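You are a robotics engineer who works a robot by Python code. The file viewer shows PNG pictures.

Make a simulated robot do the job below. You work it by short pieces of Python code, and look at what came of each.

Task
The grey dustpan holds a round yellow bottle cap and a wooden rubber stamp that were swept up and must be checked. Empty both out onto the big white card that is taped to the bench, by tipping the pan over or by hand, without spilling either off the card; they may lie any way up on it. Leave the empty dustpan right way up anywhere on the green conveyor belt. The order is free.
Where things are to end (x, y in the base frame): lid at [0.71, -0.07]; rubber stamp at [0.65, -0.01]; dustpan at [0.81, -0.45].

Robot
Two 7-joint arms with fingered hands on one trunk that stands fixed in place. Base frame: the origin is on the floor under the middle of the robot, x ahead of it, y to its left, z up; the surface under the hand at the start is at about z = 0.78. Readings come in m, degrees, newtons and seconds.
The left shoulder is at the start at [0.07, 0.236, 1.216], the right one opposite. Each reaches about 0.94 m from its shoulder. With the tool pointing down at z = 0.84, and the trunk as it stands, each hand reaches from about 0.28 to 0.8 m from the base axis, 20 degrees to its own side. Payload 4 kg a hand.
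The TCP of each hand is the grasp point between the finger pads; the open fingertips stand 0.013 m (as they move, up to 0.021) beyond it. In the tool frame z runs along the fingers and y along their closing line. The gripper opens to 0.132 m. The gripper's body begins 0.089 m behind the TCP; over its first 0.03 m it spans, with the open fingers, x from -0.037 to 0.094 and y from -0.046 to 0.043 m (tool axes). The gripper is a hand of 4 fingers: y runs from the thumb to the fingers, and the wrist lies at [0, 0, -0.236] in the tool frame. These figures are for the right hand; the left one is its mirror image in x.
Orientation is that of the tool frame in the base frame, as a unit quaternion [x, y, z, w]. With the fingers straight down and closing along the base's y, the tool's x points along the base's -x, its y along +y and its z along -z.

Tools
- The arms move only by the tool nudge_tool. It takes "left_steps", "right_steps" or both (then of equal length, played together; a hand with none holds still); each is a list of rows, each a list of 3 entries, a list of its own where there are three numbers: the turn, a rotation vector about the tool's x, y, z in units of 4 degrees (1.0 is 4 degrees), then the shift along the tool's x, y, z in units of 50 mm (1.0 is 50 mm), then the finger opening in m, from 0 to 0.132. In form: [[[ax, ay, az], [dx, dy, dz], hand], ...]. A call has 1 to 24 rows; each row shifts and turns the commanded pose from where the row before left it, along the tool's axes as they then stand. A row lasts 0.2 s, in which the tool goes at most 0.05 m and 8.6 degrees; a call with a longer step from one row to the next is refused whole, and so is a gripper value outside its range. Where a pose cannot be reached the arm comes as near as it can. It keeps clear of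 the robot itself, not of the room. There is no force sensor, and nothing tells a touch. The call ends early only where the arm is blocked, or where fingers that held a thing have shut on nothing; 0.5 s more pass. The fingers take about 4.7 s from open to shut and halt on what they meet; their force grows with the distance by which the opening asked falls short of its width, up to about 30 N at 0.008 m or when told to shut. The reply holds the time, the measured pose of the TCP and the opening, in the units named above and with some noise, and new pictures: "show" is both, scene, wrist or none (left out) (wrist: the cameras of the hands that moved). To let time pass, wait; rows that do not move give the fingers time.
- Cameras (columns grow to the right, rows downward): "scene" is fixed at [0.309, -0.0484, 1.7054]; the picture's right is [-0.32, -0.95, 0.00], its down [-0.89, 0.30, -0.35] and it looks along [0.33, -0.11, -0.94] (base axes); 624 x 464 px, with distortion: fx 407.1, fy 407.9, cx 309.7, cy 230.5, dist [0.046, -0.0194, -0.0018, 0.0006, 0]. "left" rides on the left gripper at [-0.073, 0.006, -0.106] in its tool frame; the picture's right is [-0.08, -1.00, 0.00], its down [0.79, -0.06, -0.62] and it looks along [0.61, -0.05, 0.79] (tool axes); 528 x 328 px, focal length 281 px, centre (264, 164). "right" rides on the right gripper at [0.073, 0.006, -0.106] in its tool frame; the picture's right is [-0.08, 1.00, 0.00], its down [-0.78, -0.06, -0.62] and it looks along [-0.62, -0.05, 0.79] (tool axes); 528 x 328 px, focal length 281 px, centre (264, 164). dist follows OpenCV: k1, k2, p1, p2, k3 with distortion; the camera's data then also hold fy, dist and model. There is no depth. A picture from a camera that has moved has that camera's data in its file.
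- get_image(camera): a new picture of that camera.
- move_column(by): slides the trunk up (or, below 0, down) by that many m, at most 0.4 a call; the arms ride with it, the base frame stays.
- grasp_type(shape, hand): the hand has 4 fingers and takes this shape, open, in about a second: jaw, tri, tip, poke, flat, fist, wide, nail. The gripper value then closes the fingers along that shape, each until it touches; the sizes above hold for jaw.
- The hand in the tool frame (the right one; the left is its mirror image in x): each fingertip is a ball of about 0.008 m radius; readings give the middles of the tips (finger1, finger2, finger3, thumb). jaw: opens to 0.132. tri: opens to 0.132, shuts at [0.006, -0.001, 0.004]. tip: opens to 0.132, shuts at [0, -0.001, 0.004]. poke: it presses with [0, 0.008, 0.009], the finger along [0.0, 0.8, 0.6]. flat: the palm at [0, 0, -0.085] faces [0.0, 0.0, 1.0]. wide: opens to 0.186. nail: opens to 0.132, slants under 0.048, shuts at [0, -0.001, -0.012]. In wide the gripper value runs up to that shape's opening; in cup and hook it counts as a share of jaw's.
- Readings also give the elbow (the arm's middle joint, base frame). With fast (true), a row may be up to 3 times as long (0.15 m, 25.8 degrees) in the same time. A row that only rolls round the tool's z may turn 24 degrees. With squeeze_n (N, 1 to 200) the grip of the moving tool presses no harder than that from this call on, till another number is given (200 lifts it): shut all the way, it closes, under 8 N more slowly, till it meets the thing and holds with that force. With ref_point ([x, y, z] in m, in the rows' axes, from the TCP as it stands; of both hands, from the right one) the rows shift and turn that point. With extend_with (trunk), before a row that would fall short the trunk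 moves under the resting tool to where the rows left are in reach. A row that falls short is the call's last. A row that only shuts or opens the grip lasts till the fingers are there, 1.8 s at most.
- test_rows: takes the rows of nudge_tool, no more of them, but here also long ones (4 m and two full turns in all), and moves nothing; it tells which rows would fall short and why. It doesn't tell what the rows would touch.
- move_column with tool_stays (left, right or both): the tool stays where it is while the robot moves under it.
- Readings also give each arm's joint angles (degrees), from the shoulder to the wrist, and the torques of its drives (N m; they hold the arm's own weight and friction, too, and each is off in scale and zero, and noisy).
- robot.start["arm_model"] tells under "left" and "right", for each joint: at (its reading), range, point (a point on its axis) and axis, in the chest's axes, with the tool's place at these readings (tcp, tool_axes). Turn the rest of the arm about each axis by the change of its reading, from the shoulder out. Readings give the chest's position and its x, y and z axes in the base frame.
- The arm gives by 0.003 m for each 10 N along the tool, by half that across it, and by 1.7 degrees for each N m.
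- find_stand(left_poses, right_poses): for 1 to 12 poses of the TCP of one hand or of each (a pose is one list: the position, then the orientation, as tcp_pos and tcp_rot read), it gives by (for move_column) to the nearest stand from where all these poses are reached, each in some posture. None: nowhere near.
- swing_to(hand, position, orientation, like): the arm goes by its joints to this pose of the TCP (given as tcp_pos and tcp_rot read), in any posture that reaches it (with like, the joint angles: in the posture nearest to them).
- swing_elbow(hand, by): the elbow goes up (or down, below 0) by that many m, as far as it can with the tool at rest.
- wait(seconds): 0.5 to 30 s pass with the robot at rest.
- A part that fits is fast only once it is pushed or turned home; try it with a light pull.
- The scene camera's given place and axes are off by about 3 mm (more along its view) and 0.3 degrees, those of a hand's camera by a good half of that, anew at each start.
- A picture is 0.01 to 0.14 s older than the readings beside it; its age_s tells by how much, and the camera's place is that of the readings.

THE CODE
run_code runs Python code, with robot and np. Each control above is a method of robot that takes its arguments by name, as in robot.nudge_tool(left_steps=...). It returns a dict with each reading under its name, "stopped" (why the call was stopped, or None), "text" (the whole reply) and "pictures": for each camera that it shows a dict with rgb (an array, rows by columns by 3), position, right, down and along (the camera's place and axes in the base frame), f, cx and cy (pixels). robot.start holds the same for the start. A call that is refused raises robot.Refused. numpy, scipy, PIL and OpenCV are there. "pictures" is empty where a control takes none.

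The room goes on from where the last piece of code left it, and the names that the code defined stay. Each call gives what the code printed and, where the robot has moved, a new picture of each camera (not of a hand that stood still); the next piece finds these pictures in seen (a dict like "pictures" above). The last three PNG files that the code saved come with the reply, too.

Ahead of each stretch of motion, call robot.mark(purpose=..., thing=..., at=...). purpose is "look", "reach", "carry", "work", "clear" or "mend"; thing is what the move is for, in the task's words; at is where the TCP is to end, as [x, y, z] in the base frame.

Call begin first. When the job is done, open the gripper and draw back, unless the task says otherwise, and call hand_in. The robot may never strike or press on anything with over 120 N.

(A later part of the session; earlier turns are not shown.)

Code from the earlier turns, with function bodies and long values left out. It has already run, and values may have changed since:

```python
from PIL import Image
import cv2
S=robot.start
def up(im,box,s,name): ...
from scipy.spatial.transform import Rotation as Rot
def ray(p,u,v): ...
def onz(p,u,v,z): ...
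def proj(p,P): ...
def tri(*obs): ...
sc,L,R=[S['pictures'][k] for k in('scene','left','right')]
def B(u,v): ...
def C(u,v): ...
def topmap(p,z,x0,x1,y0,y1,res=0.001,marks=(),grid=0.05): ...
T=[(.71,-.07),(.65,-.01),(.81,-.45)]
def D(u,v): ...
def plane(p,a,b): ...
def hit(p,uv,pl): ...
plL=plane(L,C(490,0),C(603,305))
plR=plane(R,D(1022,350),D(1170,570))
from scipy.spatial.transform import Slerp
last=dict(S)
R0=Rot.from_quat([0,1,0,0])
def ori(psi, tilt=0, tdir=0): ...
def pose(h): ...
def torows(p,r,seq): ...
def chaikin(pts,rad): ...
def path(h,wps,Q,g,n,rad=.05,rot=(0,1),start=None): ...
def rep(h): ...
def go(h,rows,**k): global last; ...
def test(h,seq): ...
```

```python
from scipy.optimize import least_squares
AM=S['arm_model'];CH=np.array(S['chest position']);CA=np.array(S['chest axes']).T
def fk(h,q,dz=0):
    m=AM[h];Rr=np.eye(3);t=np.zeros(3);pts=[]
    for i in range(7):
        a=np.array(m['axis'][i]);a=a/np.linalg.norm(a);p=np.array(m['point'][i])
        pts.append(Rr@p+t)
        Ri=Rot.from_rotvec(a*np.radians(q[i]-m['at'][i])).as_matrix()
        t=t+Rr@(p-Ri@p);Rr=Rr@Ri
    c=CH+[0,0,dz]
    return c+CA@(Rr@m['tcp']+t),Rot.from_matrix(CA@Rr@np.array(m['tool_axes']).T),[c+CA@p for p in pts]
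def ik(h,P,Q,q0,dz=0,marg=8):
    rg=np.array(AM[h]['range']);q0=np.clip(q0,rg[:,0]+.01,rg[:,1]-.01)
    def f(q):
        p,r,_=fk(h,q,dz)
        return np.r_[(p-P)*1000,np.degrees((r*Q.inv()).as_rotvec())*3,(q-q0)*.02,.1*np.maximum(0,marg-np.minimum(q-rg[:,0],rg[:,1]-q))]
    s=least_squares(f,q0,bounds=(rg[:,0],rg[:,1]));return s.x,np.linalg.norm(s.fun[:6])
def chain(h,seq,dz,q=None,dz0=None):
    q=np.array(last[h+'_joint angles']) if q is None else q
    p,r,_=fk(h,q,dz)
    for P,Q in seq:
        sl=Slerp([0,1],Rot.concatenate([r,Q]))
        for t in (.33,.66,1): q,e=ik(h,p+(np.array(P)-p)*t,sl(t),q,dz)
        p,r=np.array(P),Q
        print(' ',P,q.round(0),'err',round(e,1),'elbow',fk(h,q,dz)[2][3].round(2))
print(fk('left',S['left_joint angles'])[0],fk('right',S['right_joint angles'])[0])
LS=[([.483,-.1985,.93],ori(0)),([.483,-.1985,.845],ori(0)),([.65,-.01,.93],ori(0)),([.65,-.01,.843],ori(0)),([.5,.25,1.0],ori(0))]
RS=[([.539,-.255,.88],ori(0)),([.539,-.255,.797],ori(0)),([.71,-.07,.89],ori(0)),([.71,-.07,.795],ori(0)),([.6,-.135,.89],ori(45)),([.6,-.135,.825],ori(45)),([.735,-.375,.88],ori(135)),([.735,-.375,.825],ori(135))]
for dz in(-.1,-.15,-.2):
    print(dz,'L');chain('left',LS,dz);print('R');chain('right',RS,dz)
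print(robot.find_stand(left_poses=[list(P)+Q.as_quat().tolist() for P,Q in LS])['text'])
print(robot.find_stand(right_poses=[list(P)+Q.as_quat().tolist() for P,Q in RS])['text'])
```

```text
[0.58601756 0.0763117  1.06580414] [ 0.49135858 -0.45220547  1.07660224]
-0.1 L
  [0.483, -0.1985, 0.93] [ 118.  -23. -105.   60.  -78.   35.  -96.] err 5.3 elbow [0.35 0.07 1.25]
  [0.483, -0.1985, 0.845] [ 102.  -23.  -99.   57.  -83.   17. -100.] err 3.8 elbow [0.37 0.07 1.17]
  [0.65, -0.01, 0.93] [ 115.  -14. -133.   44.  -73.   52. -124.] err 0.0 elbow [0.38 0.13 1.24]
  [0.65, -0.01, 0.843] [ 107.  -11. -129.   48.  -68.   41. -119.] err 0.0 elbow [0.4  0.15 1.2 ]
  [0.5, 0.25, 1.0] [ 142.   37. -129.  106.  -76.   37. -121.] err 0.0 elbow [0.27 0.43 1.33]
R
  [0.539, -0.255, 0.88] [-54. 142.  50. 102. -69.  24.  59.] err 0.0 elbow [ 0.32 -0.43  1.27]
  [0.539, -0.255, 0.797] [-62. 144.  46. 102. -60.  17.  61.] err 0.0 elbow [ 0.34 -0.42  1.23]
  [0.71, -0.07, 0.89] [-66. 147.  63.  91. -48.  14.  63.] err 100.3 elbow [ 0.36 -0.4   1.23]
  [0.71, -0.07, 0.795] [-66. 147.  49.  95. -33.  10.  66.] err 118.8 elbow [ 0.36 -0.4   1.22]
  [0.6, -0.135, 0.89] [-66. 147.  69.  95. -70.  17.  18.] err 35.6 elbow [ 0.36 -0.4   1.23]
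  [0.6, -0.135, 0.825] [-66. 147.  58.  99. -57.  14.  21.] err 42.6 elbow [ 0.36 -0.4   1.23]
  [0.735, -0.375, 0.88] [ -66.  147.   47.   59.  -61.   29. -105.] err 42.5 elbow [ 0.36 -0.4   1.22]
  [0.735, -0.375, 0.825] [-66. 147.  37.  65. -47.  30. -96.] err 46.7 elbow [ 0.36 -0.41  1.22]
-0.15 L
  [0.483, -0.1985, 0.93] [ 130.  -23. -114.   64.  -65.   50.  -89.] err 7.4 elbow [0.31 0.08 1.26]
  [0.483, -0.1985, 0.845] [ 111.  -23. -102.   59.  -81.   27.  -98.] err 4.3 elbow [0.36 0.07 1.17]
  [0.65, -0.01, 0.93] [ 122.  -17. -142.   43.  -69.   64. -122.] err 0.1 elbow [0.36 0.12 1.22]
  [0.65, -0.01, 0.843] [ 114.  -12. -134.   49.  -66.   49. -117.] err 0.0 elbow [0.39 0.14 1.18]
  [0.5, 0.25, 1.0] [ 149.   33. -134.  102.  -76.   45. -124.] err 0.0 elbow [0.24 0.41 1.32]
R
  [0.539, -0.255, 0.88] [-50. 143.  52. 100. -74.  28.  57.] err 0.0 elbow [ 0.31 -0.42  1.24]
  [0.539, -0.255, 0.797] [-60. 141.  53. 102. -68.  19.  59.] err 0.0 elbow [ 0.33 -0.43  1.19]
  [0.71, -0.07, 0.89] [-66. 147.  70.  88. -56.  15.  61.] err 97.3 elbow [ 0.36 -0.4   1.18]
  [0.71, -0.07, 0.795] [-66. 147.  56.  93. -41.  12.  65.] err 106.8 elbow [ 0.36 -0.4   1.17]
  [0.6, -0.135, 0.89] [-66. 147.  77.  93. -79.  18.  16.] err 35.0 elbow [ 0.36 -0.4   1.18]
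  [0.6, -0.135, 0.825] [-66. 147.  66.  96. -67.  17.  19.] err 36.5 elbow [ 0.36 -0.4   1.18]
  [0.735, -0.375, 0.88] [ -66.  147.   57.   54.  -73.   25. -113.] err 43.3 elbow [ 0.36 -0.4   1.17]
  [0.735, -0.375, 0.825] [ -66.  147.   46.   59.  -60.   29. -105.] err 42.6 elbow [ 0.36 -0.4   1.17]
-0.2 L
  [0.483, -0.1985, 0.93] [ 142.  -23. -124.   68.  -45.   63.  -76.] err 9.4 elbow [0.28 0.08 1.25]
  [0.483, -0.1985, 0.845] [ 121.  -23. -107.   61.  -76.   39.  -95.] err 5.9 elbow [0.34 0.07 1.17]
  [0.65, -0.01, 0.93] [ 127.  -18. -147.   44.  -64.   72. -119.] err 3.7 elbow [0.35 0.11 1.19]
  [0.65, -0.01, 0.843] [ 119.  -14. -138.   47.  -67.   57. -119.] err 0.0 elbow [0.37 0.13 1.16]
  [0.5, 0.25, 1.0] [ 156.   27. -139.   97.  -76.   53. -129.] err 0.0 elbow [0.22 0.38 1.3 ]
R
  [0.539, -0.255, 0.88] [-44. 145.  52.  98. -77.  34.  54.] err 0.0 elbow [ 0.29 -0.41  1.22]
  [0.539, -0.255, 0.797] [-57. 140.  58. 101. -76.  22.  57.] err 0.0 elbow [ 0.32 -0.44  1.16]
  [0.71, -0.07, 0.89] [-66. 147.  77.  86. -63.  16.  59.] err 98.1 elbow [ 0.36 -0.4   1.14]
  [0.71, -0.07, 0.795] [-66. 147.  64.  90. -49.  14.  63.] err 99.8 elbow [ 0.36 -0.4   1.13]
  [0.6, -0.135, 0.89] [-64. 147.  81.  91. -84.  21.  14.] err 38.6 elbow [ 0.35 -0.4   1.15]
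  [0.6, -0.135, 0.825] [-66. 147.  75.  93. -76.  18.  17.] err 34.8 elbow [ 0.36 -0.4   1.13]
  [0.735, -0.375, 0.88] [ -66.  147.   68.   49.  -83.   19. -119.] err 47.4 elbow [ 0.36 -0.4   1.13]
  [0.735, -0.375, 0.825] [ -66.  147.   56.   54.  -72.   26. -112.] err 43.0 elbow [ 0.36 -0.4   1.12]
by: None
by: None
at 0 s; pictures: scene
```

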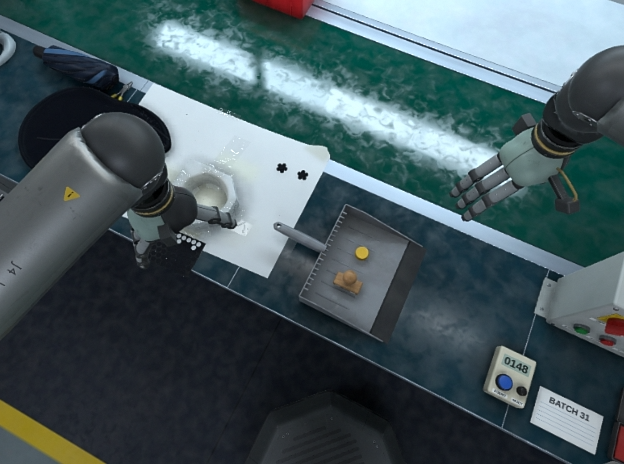

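```python
rng=np.random.default_rng(0)
rg=np.array(AM['right']['range'])
for P,Q in [RS[0],RS[3],RS[7]]:
    print(P)
    for i in range(14):
        q,e=ik('right',np.array(P),Q,rng.uniform(rg[:,0],rg[:,1]),0)
        if e<15: print('  ',q.round(0),round(e,1),fk('right',q)[2][3].round(2))
for P,Q in RS: print('R',P,robot.find_stand(right_poses=[list(P)+Q.as_quat().tolist()])['text'])
for P,Q in LS: print('L',P,robot.find_stand(left_poses=[list(P)+Q.as_quat().tolist()])['text'])
```

```text
[0.539, -0.255, 0.88]
   [-60. 147.  39. 102. -52.  18.  63.] 0.0 [ 0.35 -0.41  1.34]
   [  97.   44. -105.   97.  -80.    4.   53.] 0.0 [ 0.34 -0.45  1.24]
   [  97.   44. -104.   97.  -80.    4.   53.] 0.0 [ 0.34 -0.45  1.24]
   [-61. 146.  40. 102. -54.  17.  63.] 0.0 [ 0.35 -0.41  1.34]
   [123. -23. 147. 103.  43.  21. 107.] 1.4 [ 0.36 -0.11  1.37]
[0.71, -0.07, 0.795]
   [ 85. -15. 147.  19.  54.  50. 155.] 4.3 [ 0.41 -0.16  1.16]
   [ 53. -12.  -9.  40.   6. -94. -81.] 0.1 [ 0.36 -0.16  1.04]
   [  86.  -13. -147.   22.  -54.   47.   54.] 5.4 [ 0.4  -0.14  1.17]
   [ 67.  -8. -12.  16. -48. -80. -31.] 0.0 [ 0.4  -0.18  1.11]
   [ 85. -15. 147.  19.  54.  50. 155.] 4.3 [ 0.41 -0.16  1.16]
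   [ 85. -15. 147.  19.  54.  50. 155.] 4.3 [ 0.41 -0.16  1.16]
   [  86.  -13. -147.   22.  -54.   47.   54.] 5.4 [ 0.4  -0.14  1.17]
[0.735, -0.375, 0.825]
   [  88.   13. -147.   19.  -54.   50. -108.] 11.7 [ 0.41 -0.29  1.18]
   [ 73.   8.   8.   8.  35. -80.  91.] 0.0 [ 0.41 -0.28  1.15]
   [ 61.  10.   5.  31.  11. -92. 114.] 0.0 [ 0.39 -0.29  1.08]
   [ 62.   9.   4.  29.  17. -92. 108.] 0.1 [ 0.39 -0.29  1.08]
   [ 89.  11. 147.  22.  54.  49.  -7.] 12.2 [ 0.41 -0.31  1.18]
   [  88.   13. -147.   19.  -54.   50. -108.] 11.7 [ 0.41 -0.29  1.18]
   [  87.   13. -147.   19.  -54.   50. -108.] 11.7 [ 0.41 -0.29  1.17]
   [ 89.  11. 147.  22.  54.  49.  -7.] 12.2 [ 0.41 -0.31  1.18]
   [  88.   13. -147.   19.  -54.   50. -108.] 11.7 [ 0.41 -0.29  1.17]
R [0.539, -0.255, 0.88] by: 0.0
R [0.539, -0.255, 0.797] by: 0.0
R [0.71, -0.07, 0.89] by: -0.1
R [0.71, -0.07, 0.795] by: -0.1
R [0.6, -0.135, 0.89] by: 0.0
R [0.6, -0.135, 0.825] by: 0.0
R [0.735, -0.375, 0.88] by: None
R [0.735, -0.375, 0.825] by: None
L [0.483, -0.1985, 0.93] by: None
L [0.483, -0.1985, 0.845] by: None
L [0.65, -0.01, 0.93] by: 0.0
L [0.65, -0.01, 0.843] by: -0.1
L [0.5, 0.25, 1.0] by: 0.0
at 0 s; pictures: scene
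```

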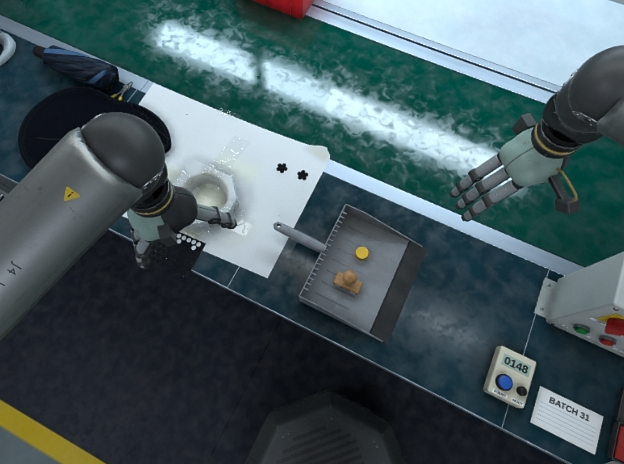

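```python
QL=ori(0,12,-45)
LS=[([.483,-.1985,.93],QL),([.483,-.1985,.845],QL),([.483,-.1985,.93],QL),([.65,-.01,.93],QL),([.65,-.01,.843],QL),([.5,.25,1.0],ori(0))]
QC=ori(-45)
RS=[([.539,-.255,.9],QC),([.539,-.255,.797],QC),([.71,-.07,.89],QC),([.71,-.07,.795],QC),([.6,-.135,.89],ori(-135,6,225)),([.6,-.135,.825],ori(-135,6,225)),([.735,-.375,.88],ori(-45,6,-45)),([.735,-.375,.825],ori(-45,6,-45))]
for dz in(0,-.05,-.1):
    print(dz,'L');chain('left',LS,dz);print('R');chain('right',RS,dz,q=np.array([53,-12,-9,40,6,-94,-36.]))
print(robot.find_stand(left_poses=[list(P)+Q.as_quat().tolist() for P,Q in LS])['text'])
print(robot.find_stand(right_poses=[list(P)+Q.as_quat().tolist() for P,Q in RS])['text'])
test('left',[(P,Q,.06) for P,Q in LS])
```

```text
0 L
  [0.483, -0.1985, 0.93] [ 105.  -14. -104.   79.  -67.    9.  -84.] err 0.0 elbow [0.39 0.12 1.29]
  [0.483, -0.1985, 0.845] [  96.  -16. -109.   75.  -63.    2.  -87.] err 0.0 elbow [0.4  0.11 1.24]
  [0.483, -0.1985, 0.93] [ 104.  -14. -102.   78.  -69.    7.  -86.] err 0.0 elbow [0.39 0.12 1.29]
  [0.65, -0.01, 0.93] [ 104.    6. -112.   69.  -63.   16. -113.] err 0.0 elbow [0.41 0.24 1.29]
  [0.65, -0.01, 0.843] [  96.    4. -116.   65.  -57.   12. -115.] err 0.0 elbow [0.42 0.24 1.24]
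  [0.5, 0.25, 1.0] [ 125.   43. -120.  110.  -77.   21. -117.] err 0.0 elbow [0.3  0.46 1.36]
R
  [0.539, -0.255, 0.9] [  15.    1.    3.  116.    0. -115.  -48.] err 55.6 elbow [ 0.19 -0.24  0.89]
  [0.539, -0.255, 0.797] [  16.    1.    3.  101.    0. -115.  -48.] err 8.7 elbow [ 0.2  -0.24  0.89]
  [0.71, -0.07, 0.89] [  56.  -12.   -9.   50.    3. -107.  -33.] err 0.0 elbow [ 0.37 -0.16  1.05]
  [0.71, -0.07, 0.795] [ 53. -12.  -9.  40.   2. -94. -33.] err 0.0 elbow [ 0.36 -0.16  1.04]
  [0.6, -0.135, 0.89] [  30.   -4.  -12.   93.    0. -115.   57.] err 47.8 elbow [ 0.27 -0.21  0.93]
  [0.6, -0.135, 0.825] [  31.   -4.  -13.   82.    0. -115.   58.] err 15.8 elbow [ 0.28 -0.2   0.94]
  [0.735, -0.375, 0.88] [  57.   11.    9.   47.  -27. -100.  -33.] err 0.0 elbow [ 0.37 -0.31  1.06]
  [0.735, -0.375, 0.825] [ 55.  12.   6.  41. -25. -92. -33.] err 0.0 elbow [ 0.37 -0.31  1.05]
-0.05 L
  [0.483, -0.1985, 0.93] [ 111.  -14. -102.   79.  -69.   14.  -84.] err 0.0 elbow [0.38 0.12 1.28]
  [0.483, -0.1985, 0.845] [ 103.  -15. -108.   78.  -64.    7.  -84.] err 0.0 elbow [0.39 0.12 1.23]
  [0.483, -0.1985, 0.93] [ 111.  -14. -102.   79.  -69.   14.  -84.] err 0.0 elbow [0.38 0.13 1.28]
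  [0.65, -0.01, 0.93] [ 110.    5. -114.   69.  -64.   22. -112.] err 0.0 elbow [0.4  0.24 1.27]
  [0.65, -0.01, 0.843] [ 102.    5. -117.   69.  -58.   16. -112.] err 0.0 elbow [0.41 0.24 1.22]
  [0.5, 0.25, 1.0] [ 134.   41. -124.  109.  -77.   29. -118.] err 0.0 elbow [0.29 0.44 1.35]
R
  [0.539, -0.255, 0.9] [  16.    1.    3.  122.    0. -115.  -48.] err 76.9 elbow [ 0.2  -0.24  0.84]
  [0.539, -0.255, 0.797] [  15.    1.    3.  109.    0. -115.  -48.] err 32.1 elbow [ 0.19 -0.24  0.84]
  [0.71, -0.07, 0.89] [  59.  -12.   -8.   52.    2. -112.  -32.] err 0.0 elbow [ 0.38 -0.16  1.02]
  [0.71, -0.07, 0.795] [  54.  -12.   -9.   47.    2. -101.  -32.] err 0.0 elbow [ 0.36 -0.16  0.99]
  [0.6, -0.135, 0.89] [  31.   -3.  -12.   99.    0. -115.   57.] err 70.0 elbow [ 0.27 -0.21  0.88]
  [0.6, -0.135, 0.825] [  31.   -4.  -12.   90.    0. -115.   57.] err 40.7 elbow [ 0.27 -0.2   0.88]
  [0.735, -0.375, 0.88] [  59.   10.    8.   52.  -15. -107.  -43.] err 0.0 elbow [ 0.38 -0.3   1.02]
  [0.735, -0.375, 0.825] [  56.   11.    7.   49.  -15. -100.  -43.] err 0.0 elbow [ 0.37 -0.3   1.  ]
-0.1 L
  [0.483, -0.1985, 0.93] [ 117.  -13. -100.   78.  -71.   20.  -84.] err 0.0 elbow [0.37 0.13 1.26]
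  [0.483, -0.1985, 0.845] [ 109.  -14. -105.   80.  -65.   12.  -83.] err 0.0 elbow [0.39 0.12 1.21]
  [0.483, -0.1985, 0.93] [ 117.  -13. -100.   78.  -71.   20.  -84.] err 0.0 elbow [0.37 0.13 1.26]
  [0.65, -0.01, 0.93] [ 115.    4. -114.   68.  -67.   27. -113.] err 0.0 elbow [0.39 0.24 1.25]
  [0.65, -0.01, 0.843] [ 107.    5. -116.   70.  -61.   20. -111.] err 0.0 elbow [0.41 0.24 1.21]
  [0.5, 0.25, 1.0] [ 142.   37. -128.  106.  -77.   36. -121.] err 0.0 elbow [0.27 0.43 1.33]
R
  [0.539, -0.255, 0.9] [  18.    1.    2.  127.    0. -115.  -48.] err 97.6 elbow [ 0.21 -0.24  0.79]
  [0.539, -0.255, 0.797] [  15.    1.    3.  116.    0. -115.  -48.] err 54.3 elbow [ 0.19 -0.24  0.79]
  [0.71, -0.07, 0.89] [  65.  -13.   -6.   50.    0. -115.  -31.] err 8.1 elbow [ 0.39 -0.15  1.  ]
  [0.71, -0.07, 0.795] [  56.  -12.   -8.   51.   -0. -108.  -31.] err 0.0 elbow [ 0.37 -0.16  0.95]
  [0.6, -0.135, 0.89] [  32.   -3.  -12.  104.    0. -115.   57.] err 90.8 elbow [ 0.28 -0.21  0.84]
  [0.6, -0.135, 0.825] [  30.   -3.  -12.   97.    0. -115.   57.] err 63.5 elbow [ 0.27 -0.21  0.83]
  [0.735, -0.375, 0.88] [  63.   10.    7.   53.  -14. -111.  -45.] err 0.0 elbow [ 0.39 -0.3   0.99]
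  [0.735, -0.375, 0.825] [  58.   10.    7.   52.  -13. -106.  -45.] err 0.0 elbow [ 0.38 -0.3   0.96]
by: -0.1
by: None
every row is in reach
left fingertips at the last pose, as now bent (base frame): [[0.522, 0.325, 0.995], [0.499, 0.325, 0.995], [0.476, 0.325, 0.995], [0.499, 0.175, 0.996]]
at 0 s; pictures: scene
```

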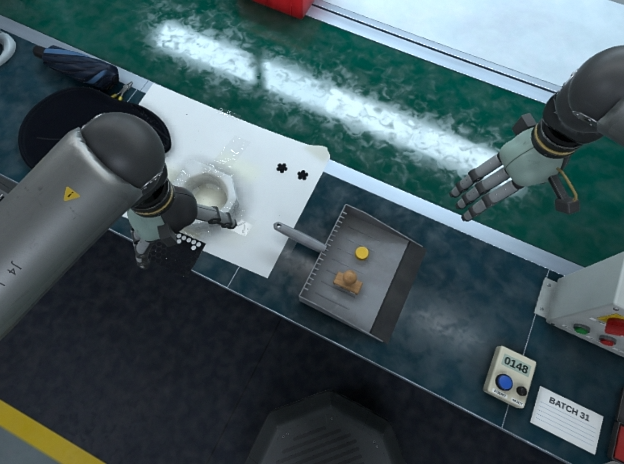

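```python
RS=[([.539,-.255,.9],ori(0)),([.539,-.255,.797],ori(0)),([.71,-.07,.89],ori(0,5,0)),([.71,-.07,.795],ori(0,5,0)),([.595,-.14,.89],ori(45,10,225)),([.595,-.14,.825],ori(45,10,225)),([.725,-.37,.88],ori(135,10,-45)),([.725,-.37,.825],ori(135,10,-45))]
for dz in(0,-.1):
    print(dz);chain('right',RS,dz,q=np.array([97,44,-105,97,-80,4,53.]))
print(robot.find_stand(right_poses=[list(P)+Q.as_quat().tolist() for P,Q in RS])['text'])
q0=np.array(S['right_joint angles'])
for P in ([.539,-.255,.93],[.52,-.27,1.0]):
    q1,e=ik('right',np.array(P),ori(0),np.array([110,35,-115,97,-80,14,53.]))
    print(P,q1.round(0),e)
    for t in np.linspace(0,1,9):
        p,r,pts=fk('right',q0+(q1-q0)*t);print('  ',p.round(3),np.degrees((r*R0.inv()).as_rotvec()).round(0),pts[3].round(2),pts[5].round(2))
up(sc['rgb'],(480,230,624,464),4,'a.png')
print(onz(sc,547,322,.777),onz(sc,558,278,.777),onz(sc,607,306,.97))
```

```text
0
  [0.539, -0.255, 0.9] [ 105.   43. -113.   99.  -76.    9.   55.] err 0.0 elbow [ 0.34 -0.45  1.28]
  [0.539, -0.255, 0.797] [  94.   40. -116.   94.  -66.    2.   53.] err 0.0 elbow [ 0.35 -0.44  1.22]
  [0.71, -0.07, 0.89] [  98.   -5. -126.   38.  -68.   30.   47.] err 0.0 elbow [ 0.41 -0.18  1.24]
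  [0.71, -0.07, 0.795] [  87.   -9. -133.   27.  -60.   31.   48.] err 0.0 elbow [ 0.41 -0.16  1.18]
  [0.595, -0.14, 0.89] [ 110.    7. -134.   72.  -66.   34.   17.] err 0.0 elbow [ 0.41 -0.25  1.31]
  [0.595, -0.14, 0.825] [ 103.    6. -136.   69.  -62.   30.   17.] err 0.0 elbow [ 0.42 -0.25  1.27]
  [0.725, -0.37, 0.88] [ 102.   20. -140.   47.  -58.   29. -102.] err 0.0 elbow [ 0.4  -0.34  1.26]
  [0.725, -0.37, 0.825] [  95.   19. -139.   42.  -55.   27. -102.] err 0.0 elbow [ 0.41 -0.33  1.22]
-0.1
  [0.539, -0.255, 0.9] [ 123.   40. -121.  100.  -77.   23.   56.] err 0.0 elbow [ 0.32 -0.44  1.26]
  [0.539, -0.255, 0.797] [ 112.   40. -125.  100.  -68.   13.   58.] err 0.0 elbow [ 0.34 -0.44  1.21]
  [0.71, -0.07, 0.89] [ 111.   -6. -135.   43.  -66.   44.   52.] err 0.0 elbow [ 0.4  -0.18  1.22]
  [0.71, -0.07, 0.795] [ 102.   -5. -134.   44.  -60.   36.   55.] err 0.0 elbow [ 0.41 -0.18  1.16]
  [0.595, -0.14, 0.89] [ 123.    4. -139.   75.  -65.   46.   17.] err 0.0 elbow [ 0.38 -0.24  1.28]
  [0.595, -0.14, 0.825] [ 116.    5. -139.   75.  -62.   40.   20.] err 0.0 elbow [ 0.39 -0.24  1.25]
  [0.725, -0.37, 0.88] [ 111.   19. -141.   46.  -67.   34. -107.] err 0.0 elbow [ 0.39 -0.33  1.21]
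  [0.725, -0.37, 0.825] [ 106.   21. -138.   47.  -64.   30. -105.] err 0.0 elbow [ 0.4  -0.34  1.18]
by: -0.1
[0.539, -0.255, 0.93] [ 111.   42. -116.  100.  -76.   13.   56.] 0.0017672106435893313
   [ 0.491 -0.452  1.077] [-0. -0.  0.] [ 0.2  -0.47  1.44] [ 0.49 -0.45  1.31]
   [ 0.443 -0.533  1.063] [  5.  -4. -17.] [ 0.12 -0.52  1.4 ] [ 0.42 -0.55  1.3 ]
   [ 0.408 -0.553  1.009] [ 14.  -5. -28.] [ 0.08 -0.56  1.34] [ 0.37 -0.6   1.24]
   [ 0.406 -0.516  0.944] [ 23.  -2. -32.] [ 0.07 -0.58  1.27] [ 0.37 -0.6   1.16]
   [ 0.429 -0.441  0.896] [ 30.   2. -31.] [ 0.11 -0.58  1.21] [ 0.4  -0.56  1.1 ]
   [ 0.459 -0.353  0.875] [ 32.   6. -24.] [ 0.17 -0.57  1.17] [ 0.45 -0.48  1.08]
   [ 0.484 -0.28   0.877] [ 27.   7. -14.] [ 0.24 -0.54  1.18] [ 0.5  -0.39  1.09]
   [ 0.507 -0.244  0.894] [16.  6. -6.] [ 0.3  -0.5   1.23] [ 0.53 -0.31  1.12]
   [ 0.539 -0.255  0.93 ] [-0.  0.  0.] [ 0.33 -0.45  1.3 ] [ 0.54 -0.26  1.17]
[0.52, -0.27, 1.0] [ 125.   44. -122.  105.  -77.   22.   57.] 0.002577010802049344
   [ 0.491 -0.452  1.077] [-0. -0.  0.] [ 0.2  -0.47  1.44] [ 0.49 -0.45  1.31]
   [ 0.439 -0.529  1.07 ] [  6.  -5. -16.] [ 0.12 -0.52  1.41] [ 0.42 -0.55  1.3 ]
   [ 0.406 -0.542  1.021] [ 16.  -5. -27.] [ 0.07 -0.56  1.34] [ 0.37 -0.6   1.25]
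   [ 0.407 -0.498  0.965] [ 27.  -3. -31.] [ 0.07 -0.58  1.27] [ 0.37 -0.6   1.18]
   [ 0.433 -0.418  0.93 ] [ 34.   1. -27.] [ 0.11 -0.58  1.21] [ 0.41 -0.55  1.13]
   [ 0.461 -0.33   0.923] [ 36.   5. -19.] [ 0.17 -0.57  1.19] [ 0.46 -0.47  1.11]
   [ 0.48  -0.264  0.934] [ 30.   7. -10.] [ 0.24 -0.54  1.21] [ 0.5  -0.38  1.14]
   [ 0.497 -0.242  0.957] [17.  5. -3.] [ 0.29 -0.5   1.27] [ 0.52 -0.31  1.18]
   [ 0.52 -0.27  1.  ] [ 0. -0.  0.] [ 0.3  -0.45  1.36] [ 0.52 -0.27  1.24]
[ 0.2618724  -0.58671345  0.777     ] [ 0.34188569 -0.66094473  0.777     ] [ 0.26371545 -0.58782518  0.97      ]
at 0 s; pictures: scene, a.png
```

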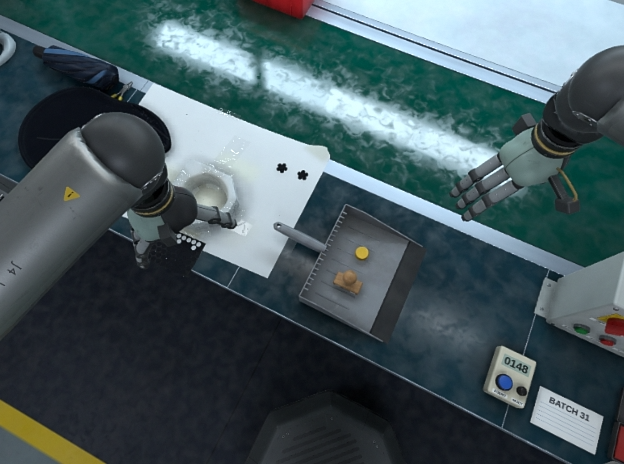

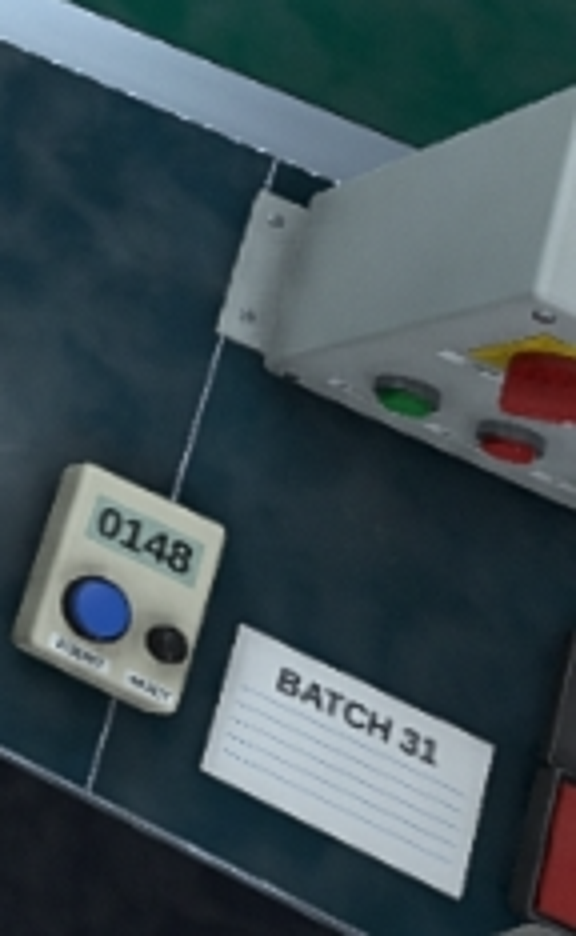

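```python
QL=ori(-35,12,-35)
knob=np.array([.4832,-.1985,.8407])
hov=knob-QL.apply([0,0,.085])
rows=path('left',[hov+[.01,.05,.06],hov],QL,.06,14,rad=.08)
t=robot.test_rows(left_steps=rows)['text'];print(t)
test('left',[(hov,QL,.06),(knob,QL,.06),(knob+[0,0,.09],QL,.06),([.65,-.01,.92],QL,.06),([.65,-.01,.84],QL,.06)])
if t.startswith('every'):
    robot.mark(purpose='reach',thing='rubber stamp',at=[.483,-.199,.843])
    go('left',rows)
```

```text
max step mm 32.4 deg 3.7
every row is in reach
left fingertips at the last pose, as now bent (base frame): [[0.53, -0.14, 0.925], [0.512, -0.127, 0.92], [0.493, -0.114, 0.915], [0.426, -0.25, 0.921]]
every row is in reach
left fingertips at the last pose, as now bent (base frame): [[0.712, 0.038, 0.841], [0.693, 0.051, 0.836], [0.675, 0.064, 0.831], [0.607, -0.072, 0.837]]
t 4.0 stopped None pos [ 0.4686 -0.1862  0.9243] rot [ -3.6 -11.4 -35. ] w 0.0599
 tips [[-0.023, 0.0377, 0.0047], [0.0006, 0.0383, 0.005], [0.0229, 0.0385, 0.0049], [-0.0006, -0.0395, 0.0041]] 
 q [113.5, -14.8, -112.1, 87.5, -58.0, 12.4, -110.0] tau [17.31, 5.58, 8.71, -3.38, 0.19, -0.22, 0.04] elbow [0.3756, 0.1201, 1.3363]
at 4 s; pictures: scene, left
```

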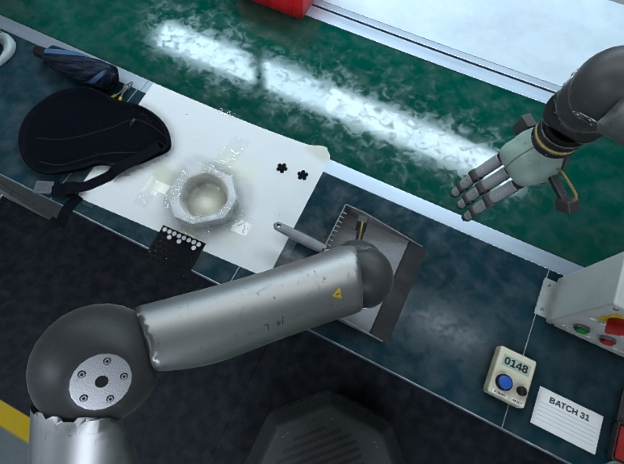

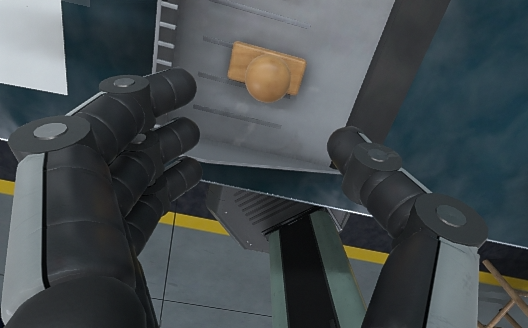

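```python
L1=seen['left'];sc1=seen['scene']
up(L1['rgb'],(200,10,340,130),7,'a.png')
k,e=tri((sc,*B(540,523)),(L,*C(593,660)),(L1,268,78.5));print(k,e)
print(tri((L,*C(593,660)),(L1,268,78.5)),tri((sc,*B(540,523)),(L1,268,78.5)))
print('dia',46/281.4*((k-L1['position'])@L1['along']))
for uv in[(233,41),(306,60),(298,95),(227,78)]: print(onz(L1,*uv,.796).round(4))
print(onz(L1,67,95,.776))
p,r=pose('left');print(r.inv().apply(k-p))
up(sc1['rgb'],(140,120,340,290),5,'b.png')
```

```text
[ 0.4827 -0.1977  0.8417] [0.0002, 0.0013, 0.0013]
(array([ 0.4829, -0.1976,  0.8419]), [0.0013, 0.0013]) (array([ 0.482 , -0.1973,  0.8448]), [0.0001, 0.0001])
dia 0.03189856922530208
[ 0.5143 -0.185   0.796 ]
[ 0.4712 -0.229   0.796 ]
[ 0.449  -0.2098  0.796 ]
[ 0.4928 -0.1646  0.796 ]
[ 0.55512409 -0.02415118  0.776     ]
[-0.00086872 -0.00129667  0.08456586]
at 4 s; pictures: a.png, b.png
```

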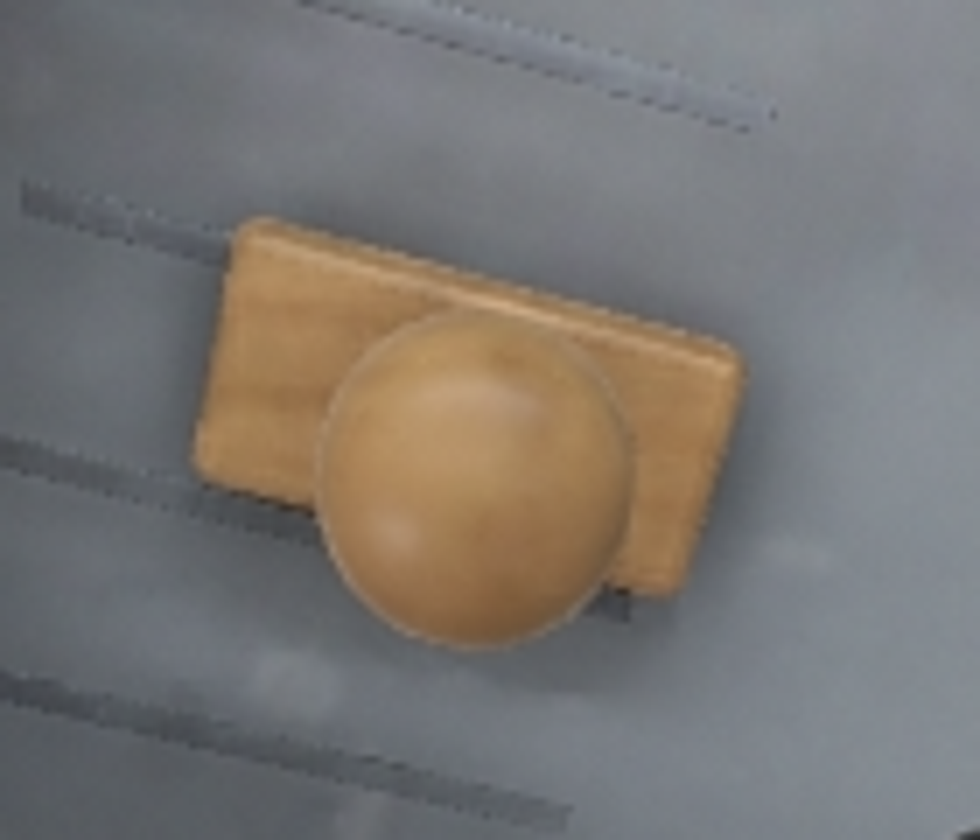

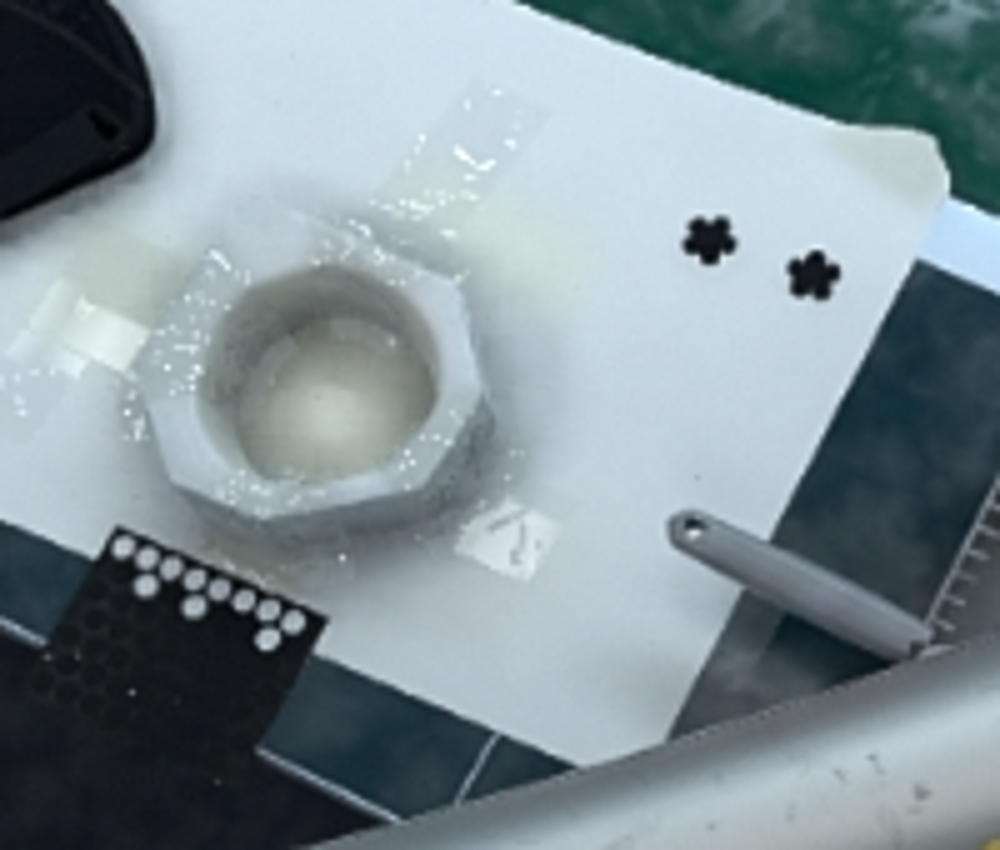

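```python
gS=np.array([.4825,-.1975,.8405])-QL.apply([0,-.0007,.0045])
robot.mark(purpose='reach',thing='rubber stamp',at=gS.round(3).tolist())
rows=path('left',[gS],QL,.048,6)+[[[0,0,0],[0,0,0],0.0]]
go('left',rows,squeeze_n=10)
```

```text
max step mm 18.5 deg 0.1
t 7.9 stopped None pos [ 0.4827 -0.1965  0.8466] rot [ -4.  -11.9 -34.9] w 0.0178
 tips [[-0.0235, 0.0026, 0.0029], [-0.0001, 0.0226, 0.0065], [0.0232, 0.0045, 0.0023], [0.0, -0.0219, 0.003]] 
 q [102.5, -18.1, -116.8, 79.3, -56.0, 5.9, -114.9] tau [18.43, 3.14, 8.61, -2.64, 0.29, -0.44, 0.1] elbow [0.3882, 0.1015, 1.2705]
at 8 s; pictures: scene, left
```

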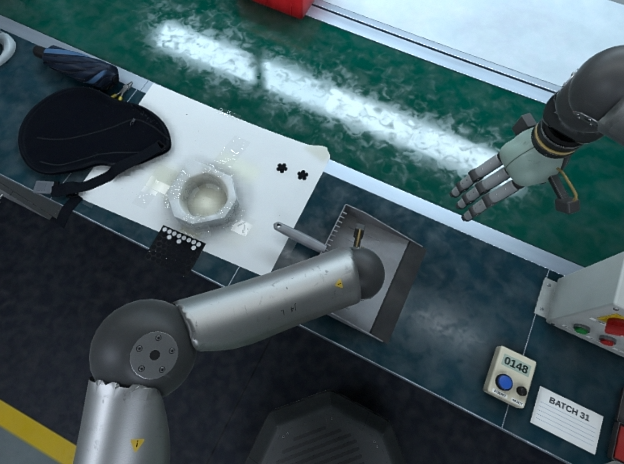

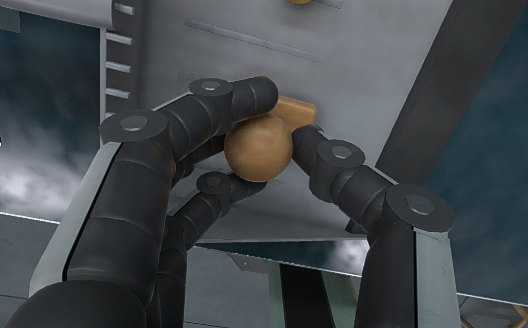

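```python
L2=seen['left'];pg,rg_=pose('left')
robot.mark(purpose='carry',thing='rubber stamp',at=[.65,-.01,.843])
rows=path('left',[pg+[0,0,.095],[.65,-.009,pg[2]+.095],[.65,-.009,pg[2]+.018]],QL,0.0,17,rad=.045)
t=robot.test_rows(left_steps=rows)['text'];print(t)
if t.startswith('every'): go('left',rows)
```

```text
max step mm 31.9 deg 0.0
every row is in reach
left fingertips at the last pose, as now bent (base frame): [[0.67, -0.02, 0.867], [0.663, 0.009, 0.859], [0.634, 0.006, 0.857], [0.638, -0.027, 0.862]]
t 11.6 stopped None pos [ 0.6492 -0.0099  0.8649] rot [ -3.5 -11.8 -34.6] w 0.005
 tips [[-0.0228, -0.0024, 0.0032], [0.0001, 0.012, 0.0048], [0.0224, 0.0, 0.0038], [0.0, -0.0115, 0.0009]] 
 q [103.8, 2.8, -124.8, 71.9, -51.0, 15.5, -140.5] tau [23.09, 2.28, 7.93, -3.67, 0.53, -0.44, 0.19] elbow [0.4106, 0.2239, 1.2805]
at 12 s; pictures: scene, left
```

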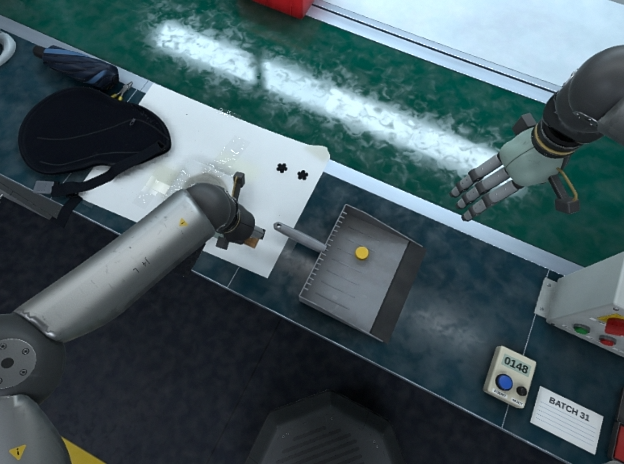

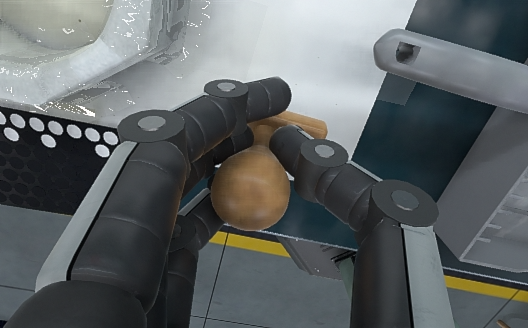

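```python
L3=seen['left'];sc3=seen['scene']
up(L3['rgb'],(190,90,350,250),6,'a.png');up(L2['rgb'],(190,60,350,220),6,'b.png');up(sc3['rgb'],(220,210,290,270),12,'c.png')
def sph(p,u,v,dpx,D_=.0319):
    o,d=ray(p,u,v);return o+d*(D_/2)/np.sin(np.arctan(dpx/2/p['f']))
k2=sph(L2,258,147,68);k3=sph(L3,251,191,78)
p,r=pose('left');print(k2,k2-pg,k3,k3-p)
print('hole',tri((L3,405,49),(sc,*B(110,215))))
```

```text
[ 0.48270499 -0.19301331  0.84157707] [ 4.99226550e-06  3.48668561e-03 -5.02292911e-03] [6.43935331e-01 6.87897856e-05 8.85145324e-01] [-0.00526467  0.00996879  0.02024532]
hole (array([ 0.6491, -0.0878,  0.8369]), [0.0025, 0.0025])
at 12 s; pictures: a.png, b.png, c.png
```

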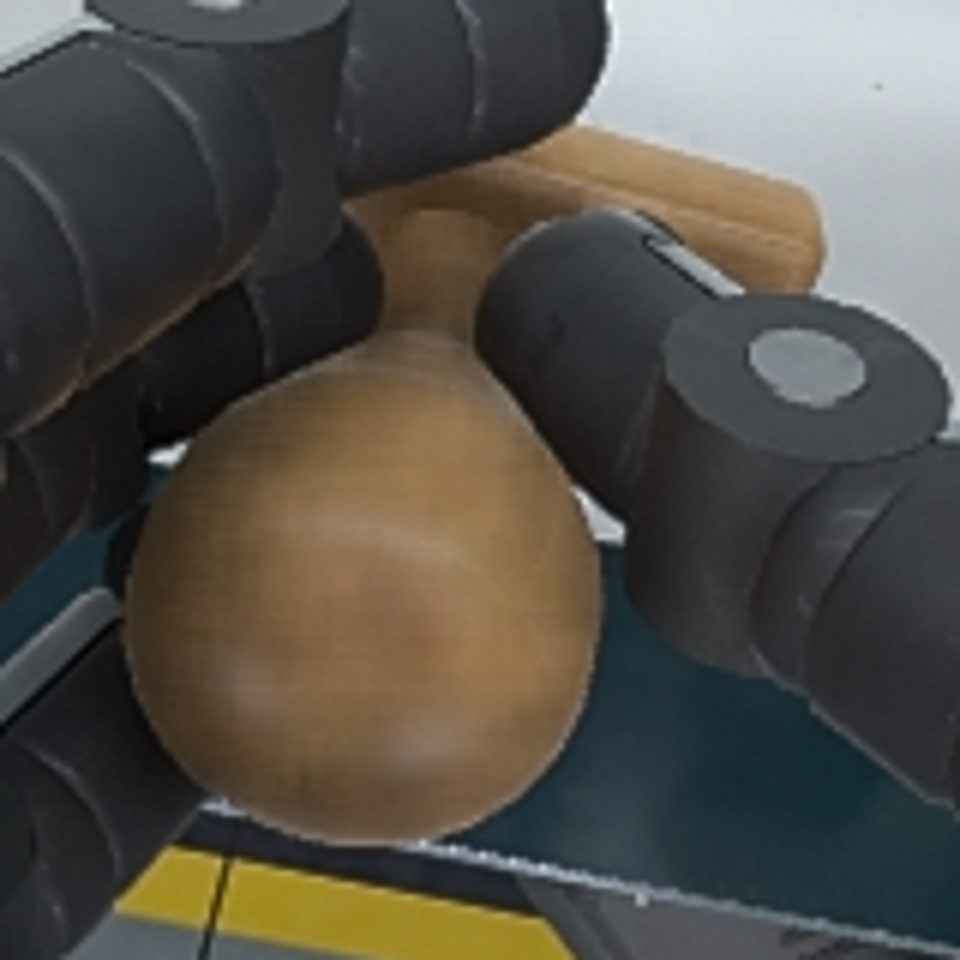

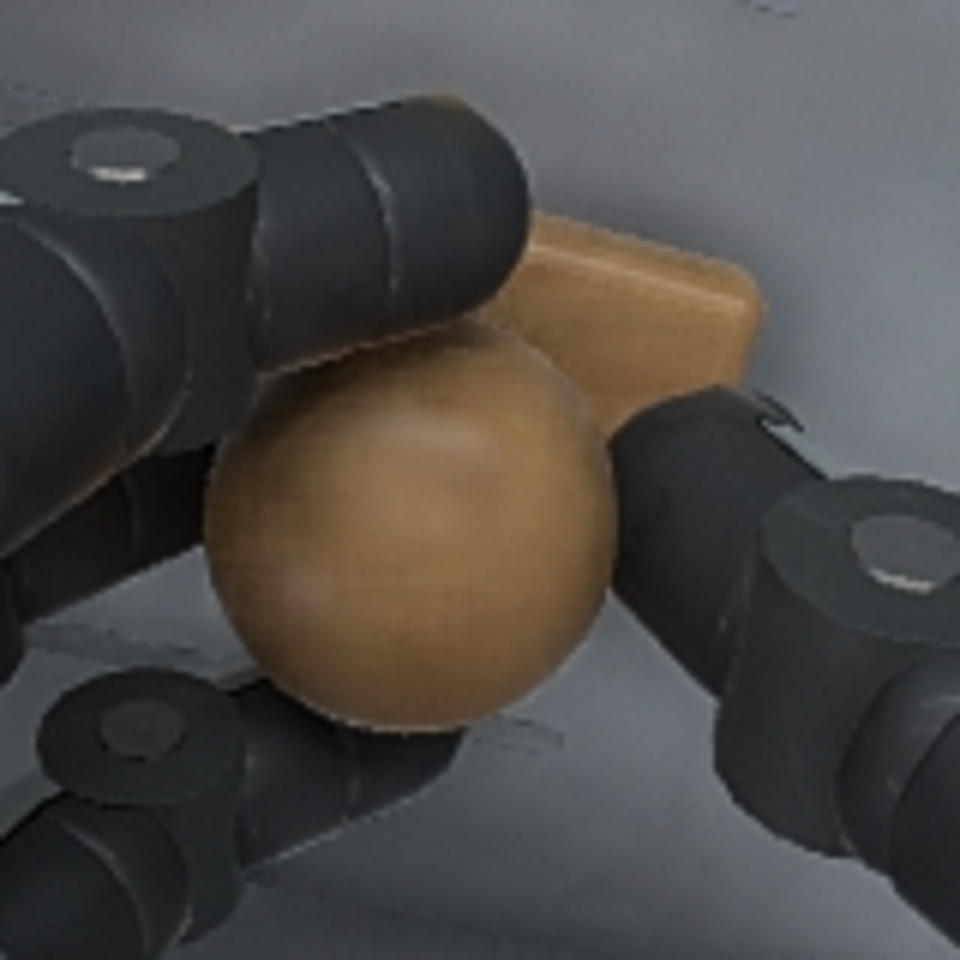

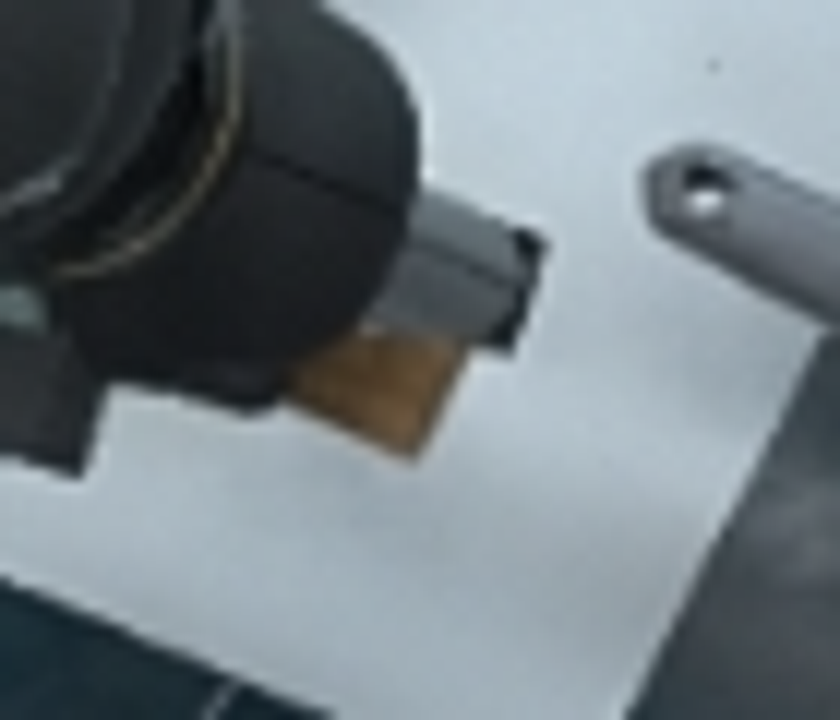

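```python
def E(u,v): return np.array([190+(u+.5)/6-.5,90+(v+.5)/6-.5])
p,r=pose('left');ft=np.array(last['left_fingertips']);neck=p+r.apply((ft[1]+ft[3])/2)
Y=Rot.from_euler('z',45,degrees=True)
def f(x):
    Q=Rot.from_rotvec(x[3:])*Y;k=x[:3];ax=Q.apply([0,0,1])
    c=k+Q.apply([-.0295,-.0135,-.046]);c2=k+Q.apply([0,-.0135,-.046])
    a,b=E(815,250),E(520,168);n=np.array([-(b-a)[1],(b-a)[0]]);n/=np.linalg.norm(n)
    cb=k+Q.apply([-.030,.0145,-.060])
    return np.r_[(k-k3)*700,proj(L3,c)-a,(proj(L3,c2)-a)@n,np.cross(neck-k,ax)*400,0*(proj(sc3,cb)-[210+412/12-.5,210+462/12-.5])]
s=least_squares(f,np.r_[k3,0,0,0]);print(s.x,s.fun.round(1))
Qs=Rot.from_rotvec(s.x[3:])*Y;ax=Qs.apply([0,0,1]);print(ax,np.degrees(np.arccos(ax[2])),np.degrees(np.arctan2(ax[1],ax[0])))
for z in(-.046,-.06): print(proj(sc3,s.x[:3]+Qs.apply([-.030,.0145,z])),220+412/12-.5,210+462/12-.5)
cor=s.x[:3]+Qs.apply([[a*.03,b*.0145,-.0635] for a in(1,-1) for b in(1,-1)]);print(cor)
rv=np.cross(ax,[0,0,1]);rv*=np.arccos(ax[2])/np.linalg.norm(rv)
for fr,yw in((1,0),(.8,0),(.6,0),(1,25),(.8,25),(1,45)):
    dR=Rot.from_euler('z',yw,degrees=True)*Rot.from_rotvec(rv*fr);c=dR.apply(cor-p)
    P=np.array([.65-c[:,0].mean(),-.01-c[:,1].mean(),.776-c[:,2].min()]);print(fr,yw,P.round(4))
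    test('left',[(P,dR*r,0),(P+[0,0,.08],dR*r,0)])
```

```text
[ 6.44428531e-01 -4.64962819e-04  8.85858220e-01 -1.75974061e-01
 -4.01984243e-02  2.61079103e-03] [ 0.3 -0.4  0.5  0.  -0.   0.4 -2.1 -1.7  0.2  0.  -0. ]
[-0.04020953  0.17496746  0.9837528 ] 10.34228736202192 102.942504976451
[253.76138235 246.66305319] 253.83333333333334 248.0
[255.52352139 247.99604009] 253.83333333333334 248.0
[[ 6.57962409e-01  1.94719838e-02  8.18316734e-01]
 [ 6.78432828e-01 -5.91820792e-04  8.22721925e-01]
 [ 6.15530845e-01 -2.25589728e-02  8.24057909e-01]
 [ 6.36001264e-01 -4.26227774e-02  8.28463100e-01]]
1 0 [ 0.6539 -0.0156  0.817 ]
every row is in reach
left fingertips at the last pose, as now bent (base frame): [[0.672, -0.03, 0.896], [0.661, -0.005, 0.894], [0.636, -0.002, 0.891], [0.647, -0.025, 0.895]]
0.8 0 [ 0.6536 -0.0142  0.8183]
every row is in reach
left fingertips at the last pose, as now bent (base frame): [[0.671, -0.029, 0.898], [0.661, -0.004, 0.895], [0.636, 0.0, 0.892], [0.647, -0.024, 0.896]]
0.6 0 [ 0.6532 -0.0127  0.8194]
every row is in reach
left fingertips at the last pose, as now bent (base frame): [[0.671, -0.027, 0.899], [0.661, -0.003, 0.896], [0.635, 0.001, 0.893], [0.647, -0.022, 0.898]]
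1 25 [ 0.6559 -0.0134  0.817 ]
every row is in reach
left fingertips at the last pose, as now bent (base frame): [[0.678, -0.019, 0.896], [0.659, -0.001, 0.894], [0.634, -0.008, 0.891], [0.654, -0.025, 0.895]]
0.8 25 [ 0.655  -0.0123  0.8183]
every row is in reach
left fingertips at the last pose, as now bent (base frame): [[0.677, -0.018, 0.898], [0.658, 0.0, 0.895], [0.633, -0.007, 0.892], [0.653, -0.024, 0.896]]
1 45 [ 0.6567 -0.0112  0.817 ]
every row is in reach
left fingertips at the last pose, as now bent (base frame): [[0.68, -0.009, 0.896], [0.655, 0.002, 0.894], [0.634, -0.014, 0.891], [0.659, -0.022, 0.895]]
at 12 s; pictures: scene
```

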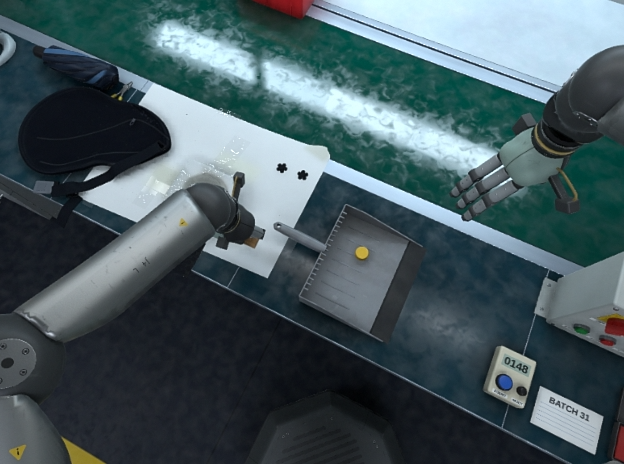

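```python
up(L3['rgb'],(0,0,260,170),4,'a.png')
ims=[]
for z in(.777,.81,.83):
    ims.append(np.hstack([topmap(q,z,.6,.9,-.12,.18,res=.0007,marks=T) for q in(sc1,L3)]))
Image.fromarray(np.vstack(ims)).save('b.png')
# finger joints in the tool frame, from the picture at 0.06 opening
def intool(u,v,x,side=-1):
    o=np.array([side*.073,.006,-.106]);d=(u-264)/281.4*np.array([-.08,-1,0])+(v-164)/281.4*np.array([.79,-.06,-.62])+np.array([.61,-.05,.79]);return (o+d*(x-o[0])/d[0]).round(3)
print(intool(123,83,-.034),intool(49,131,-.035),intool(378,155,-.011),intool(450,215,-.012))
```

```text
[-0.034  0.049 -0.017] [-0.035  0.053 -0.049] [-0.011 -0.045 -0.015] [-0.012 -0.057 -0.047]
at 12 s; pictures: a.png, b.png
```

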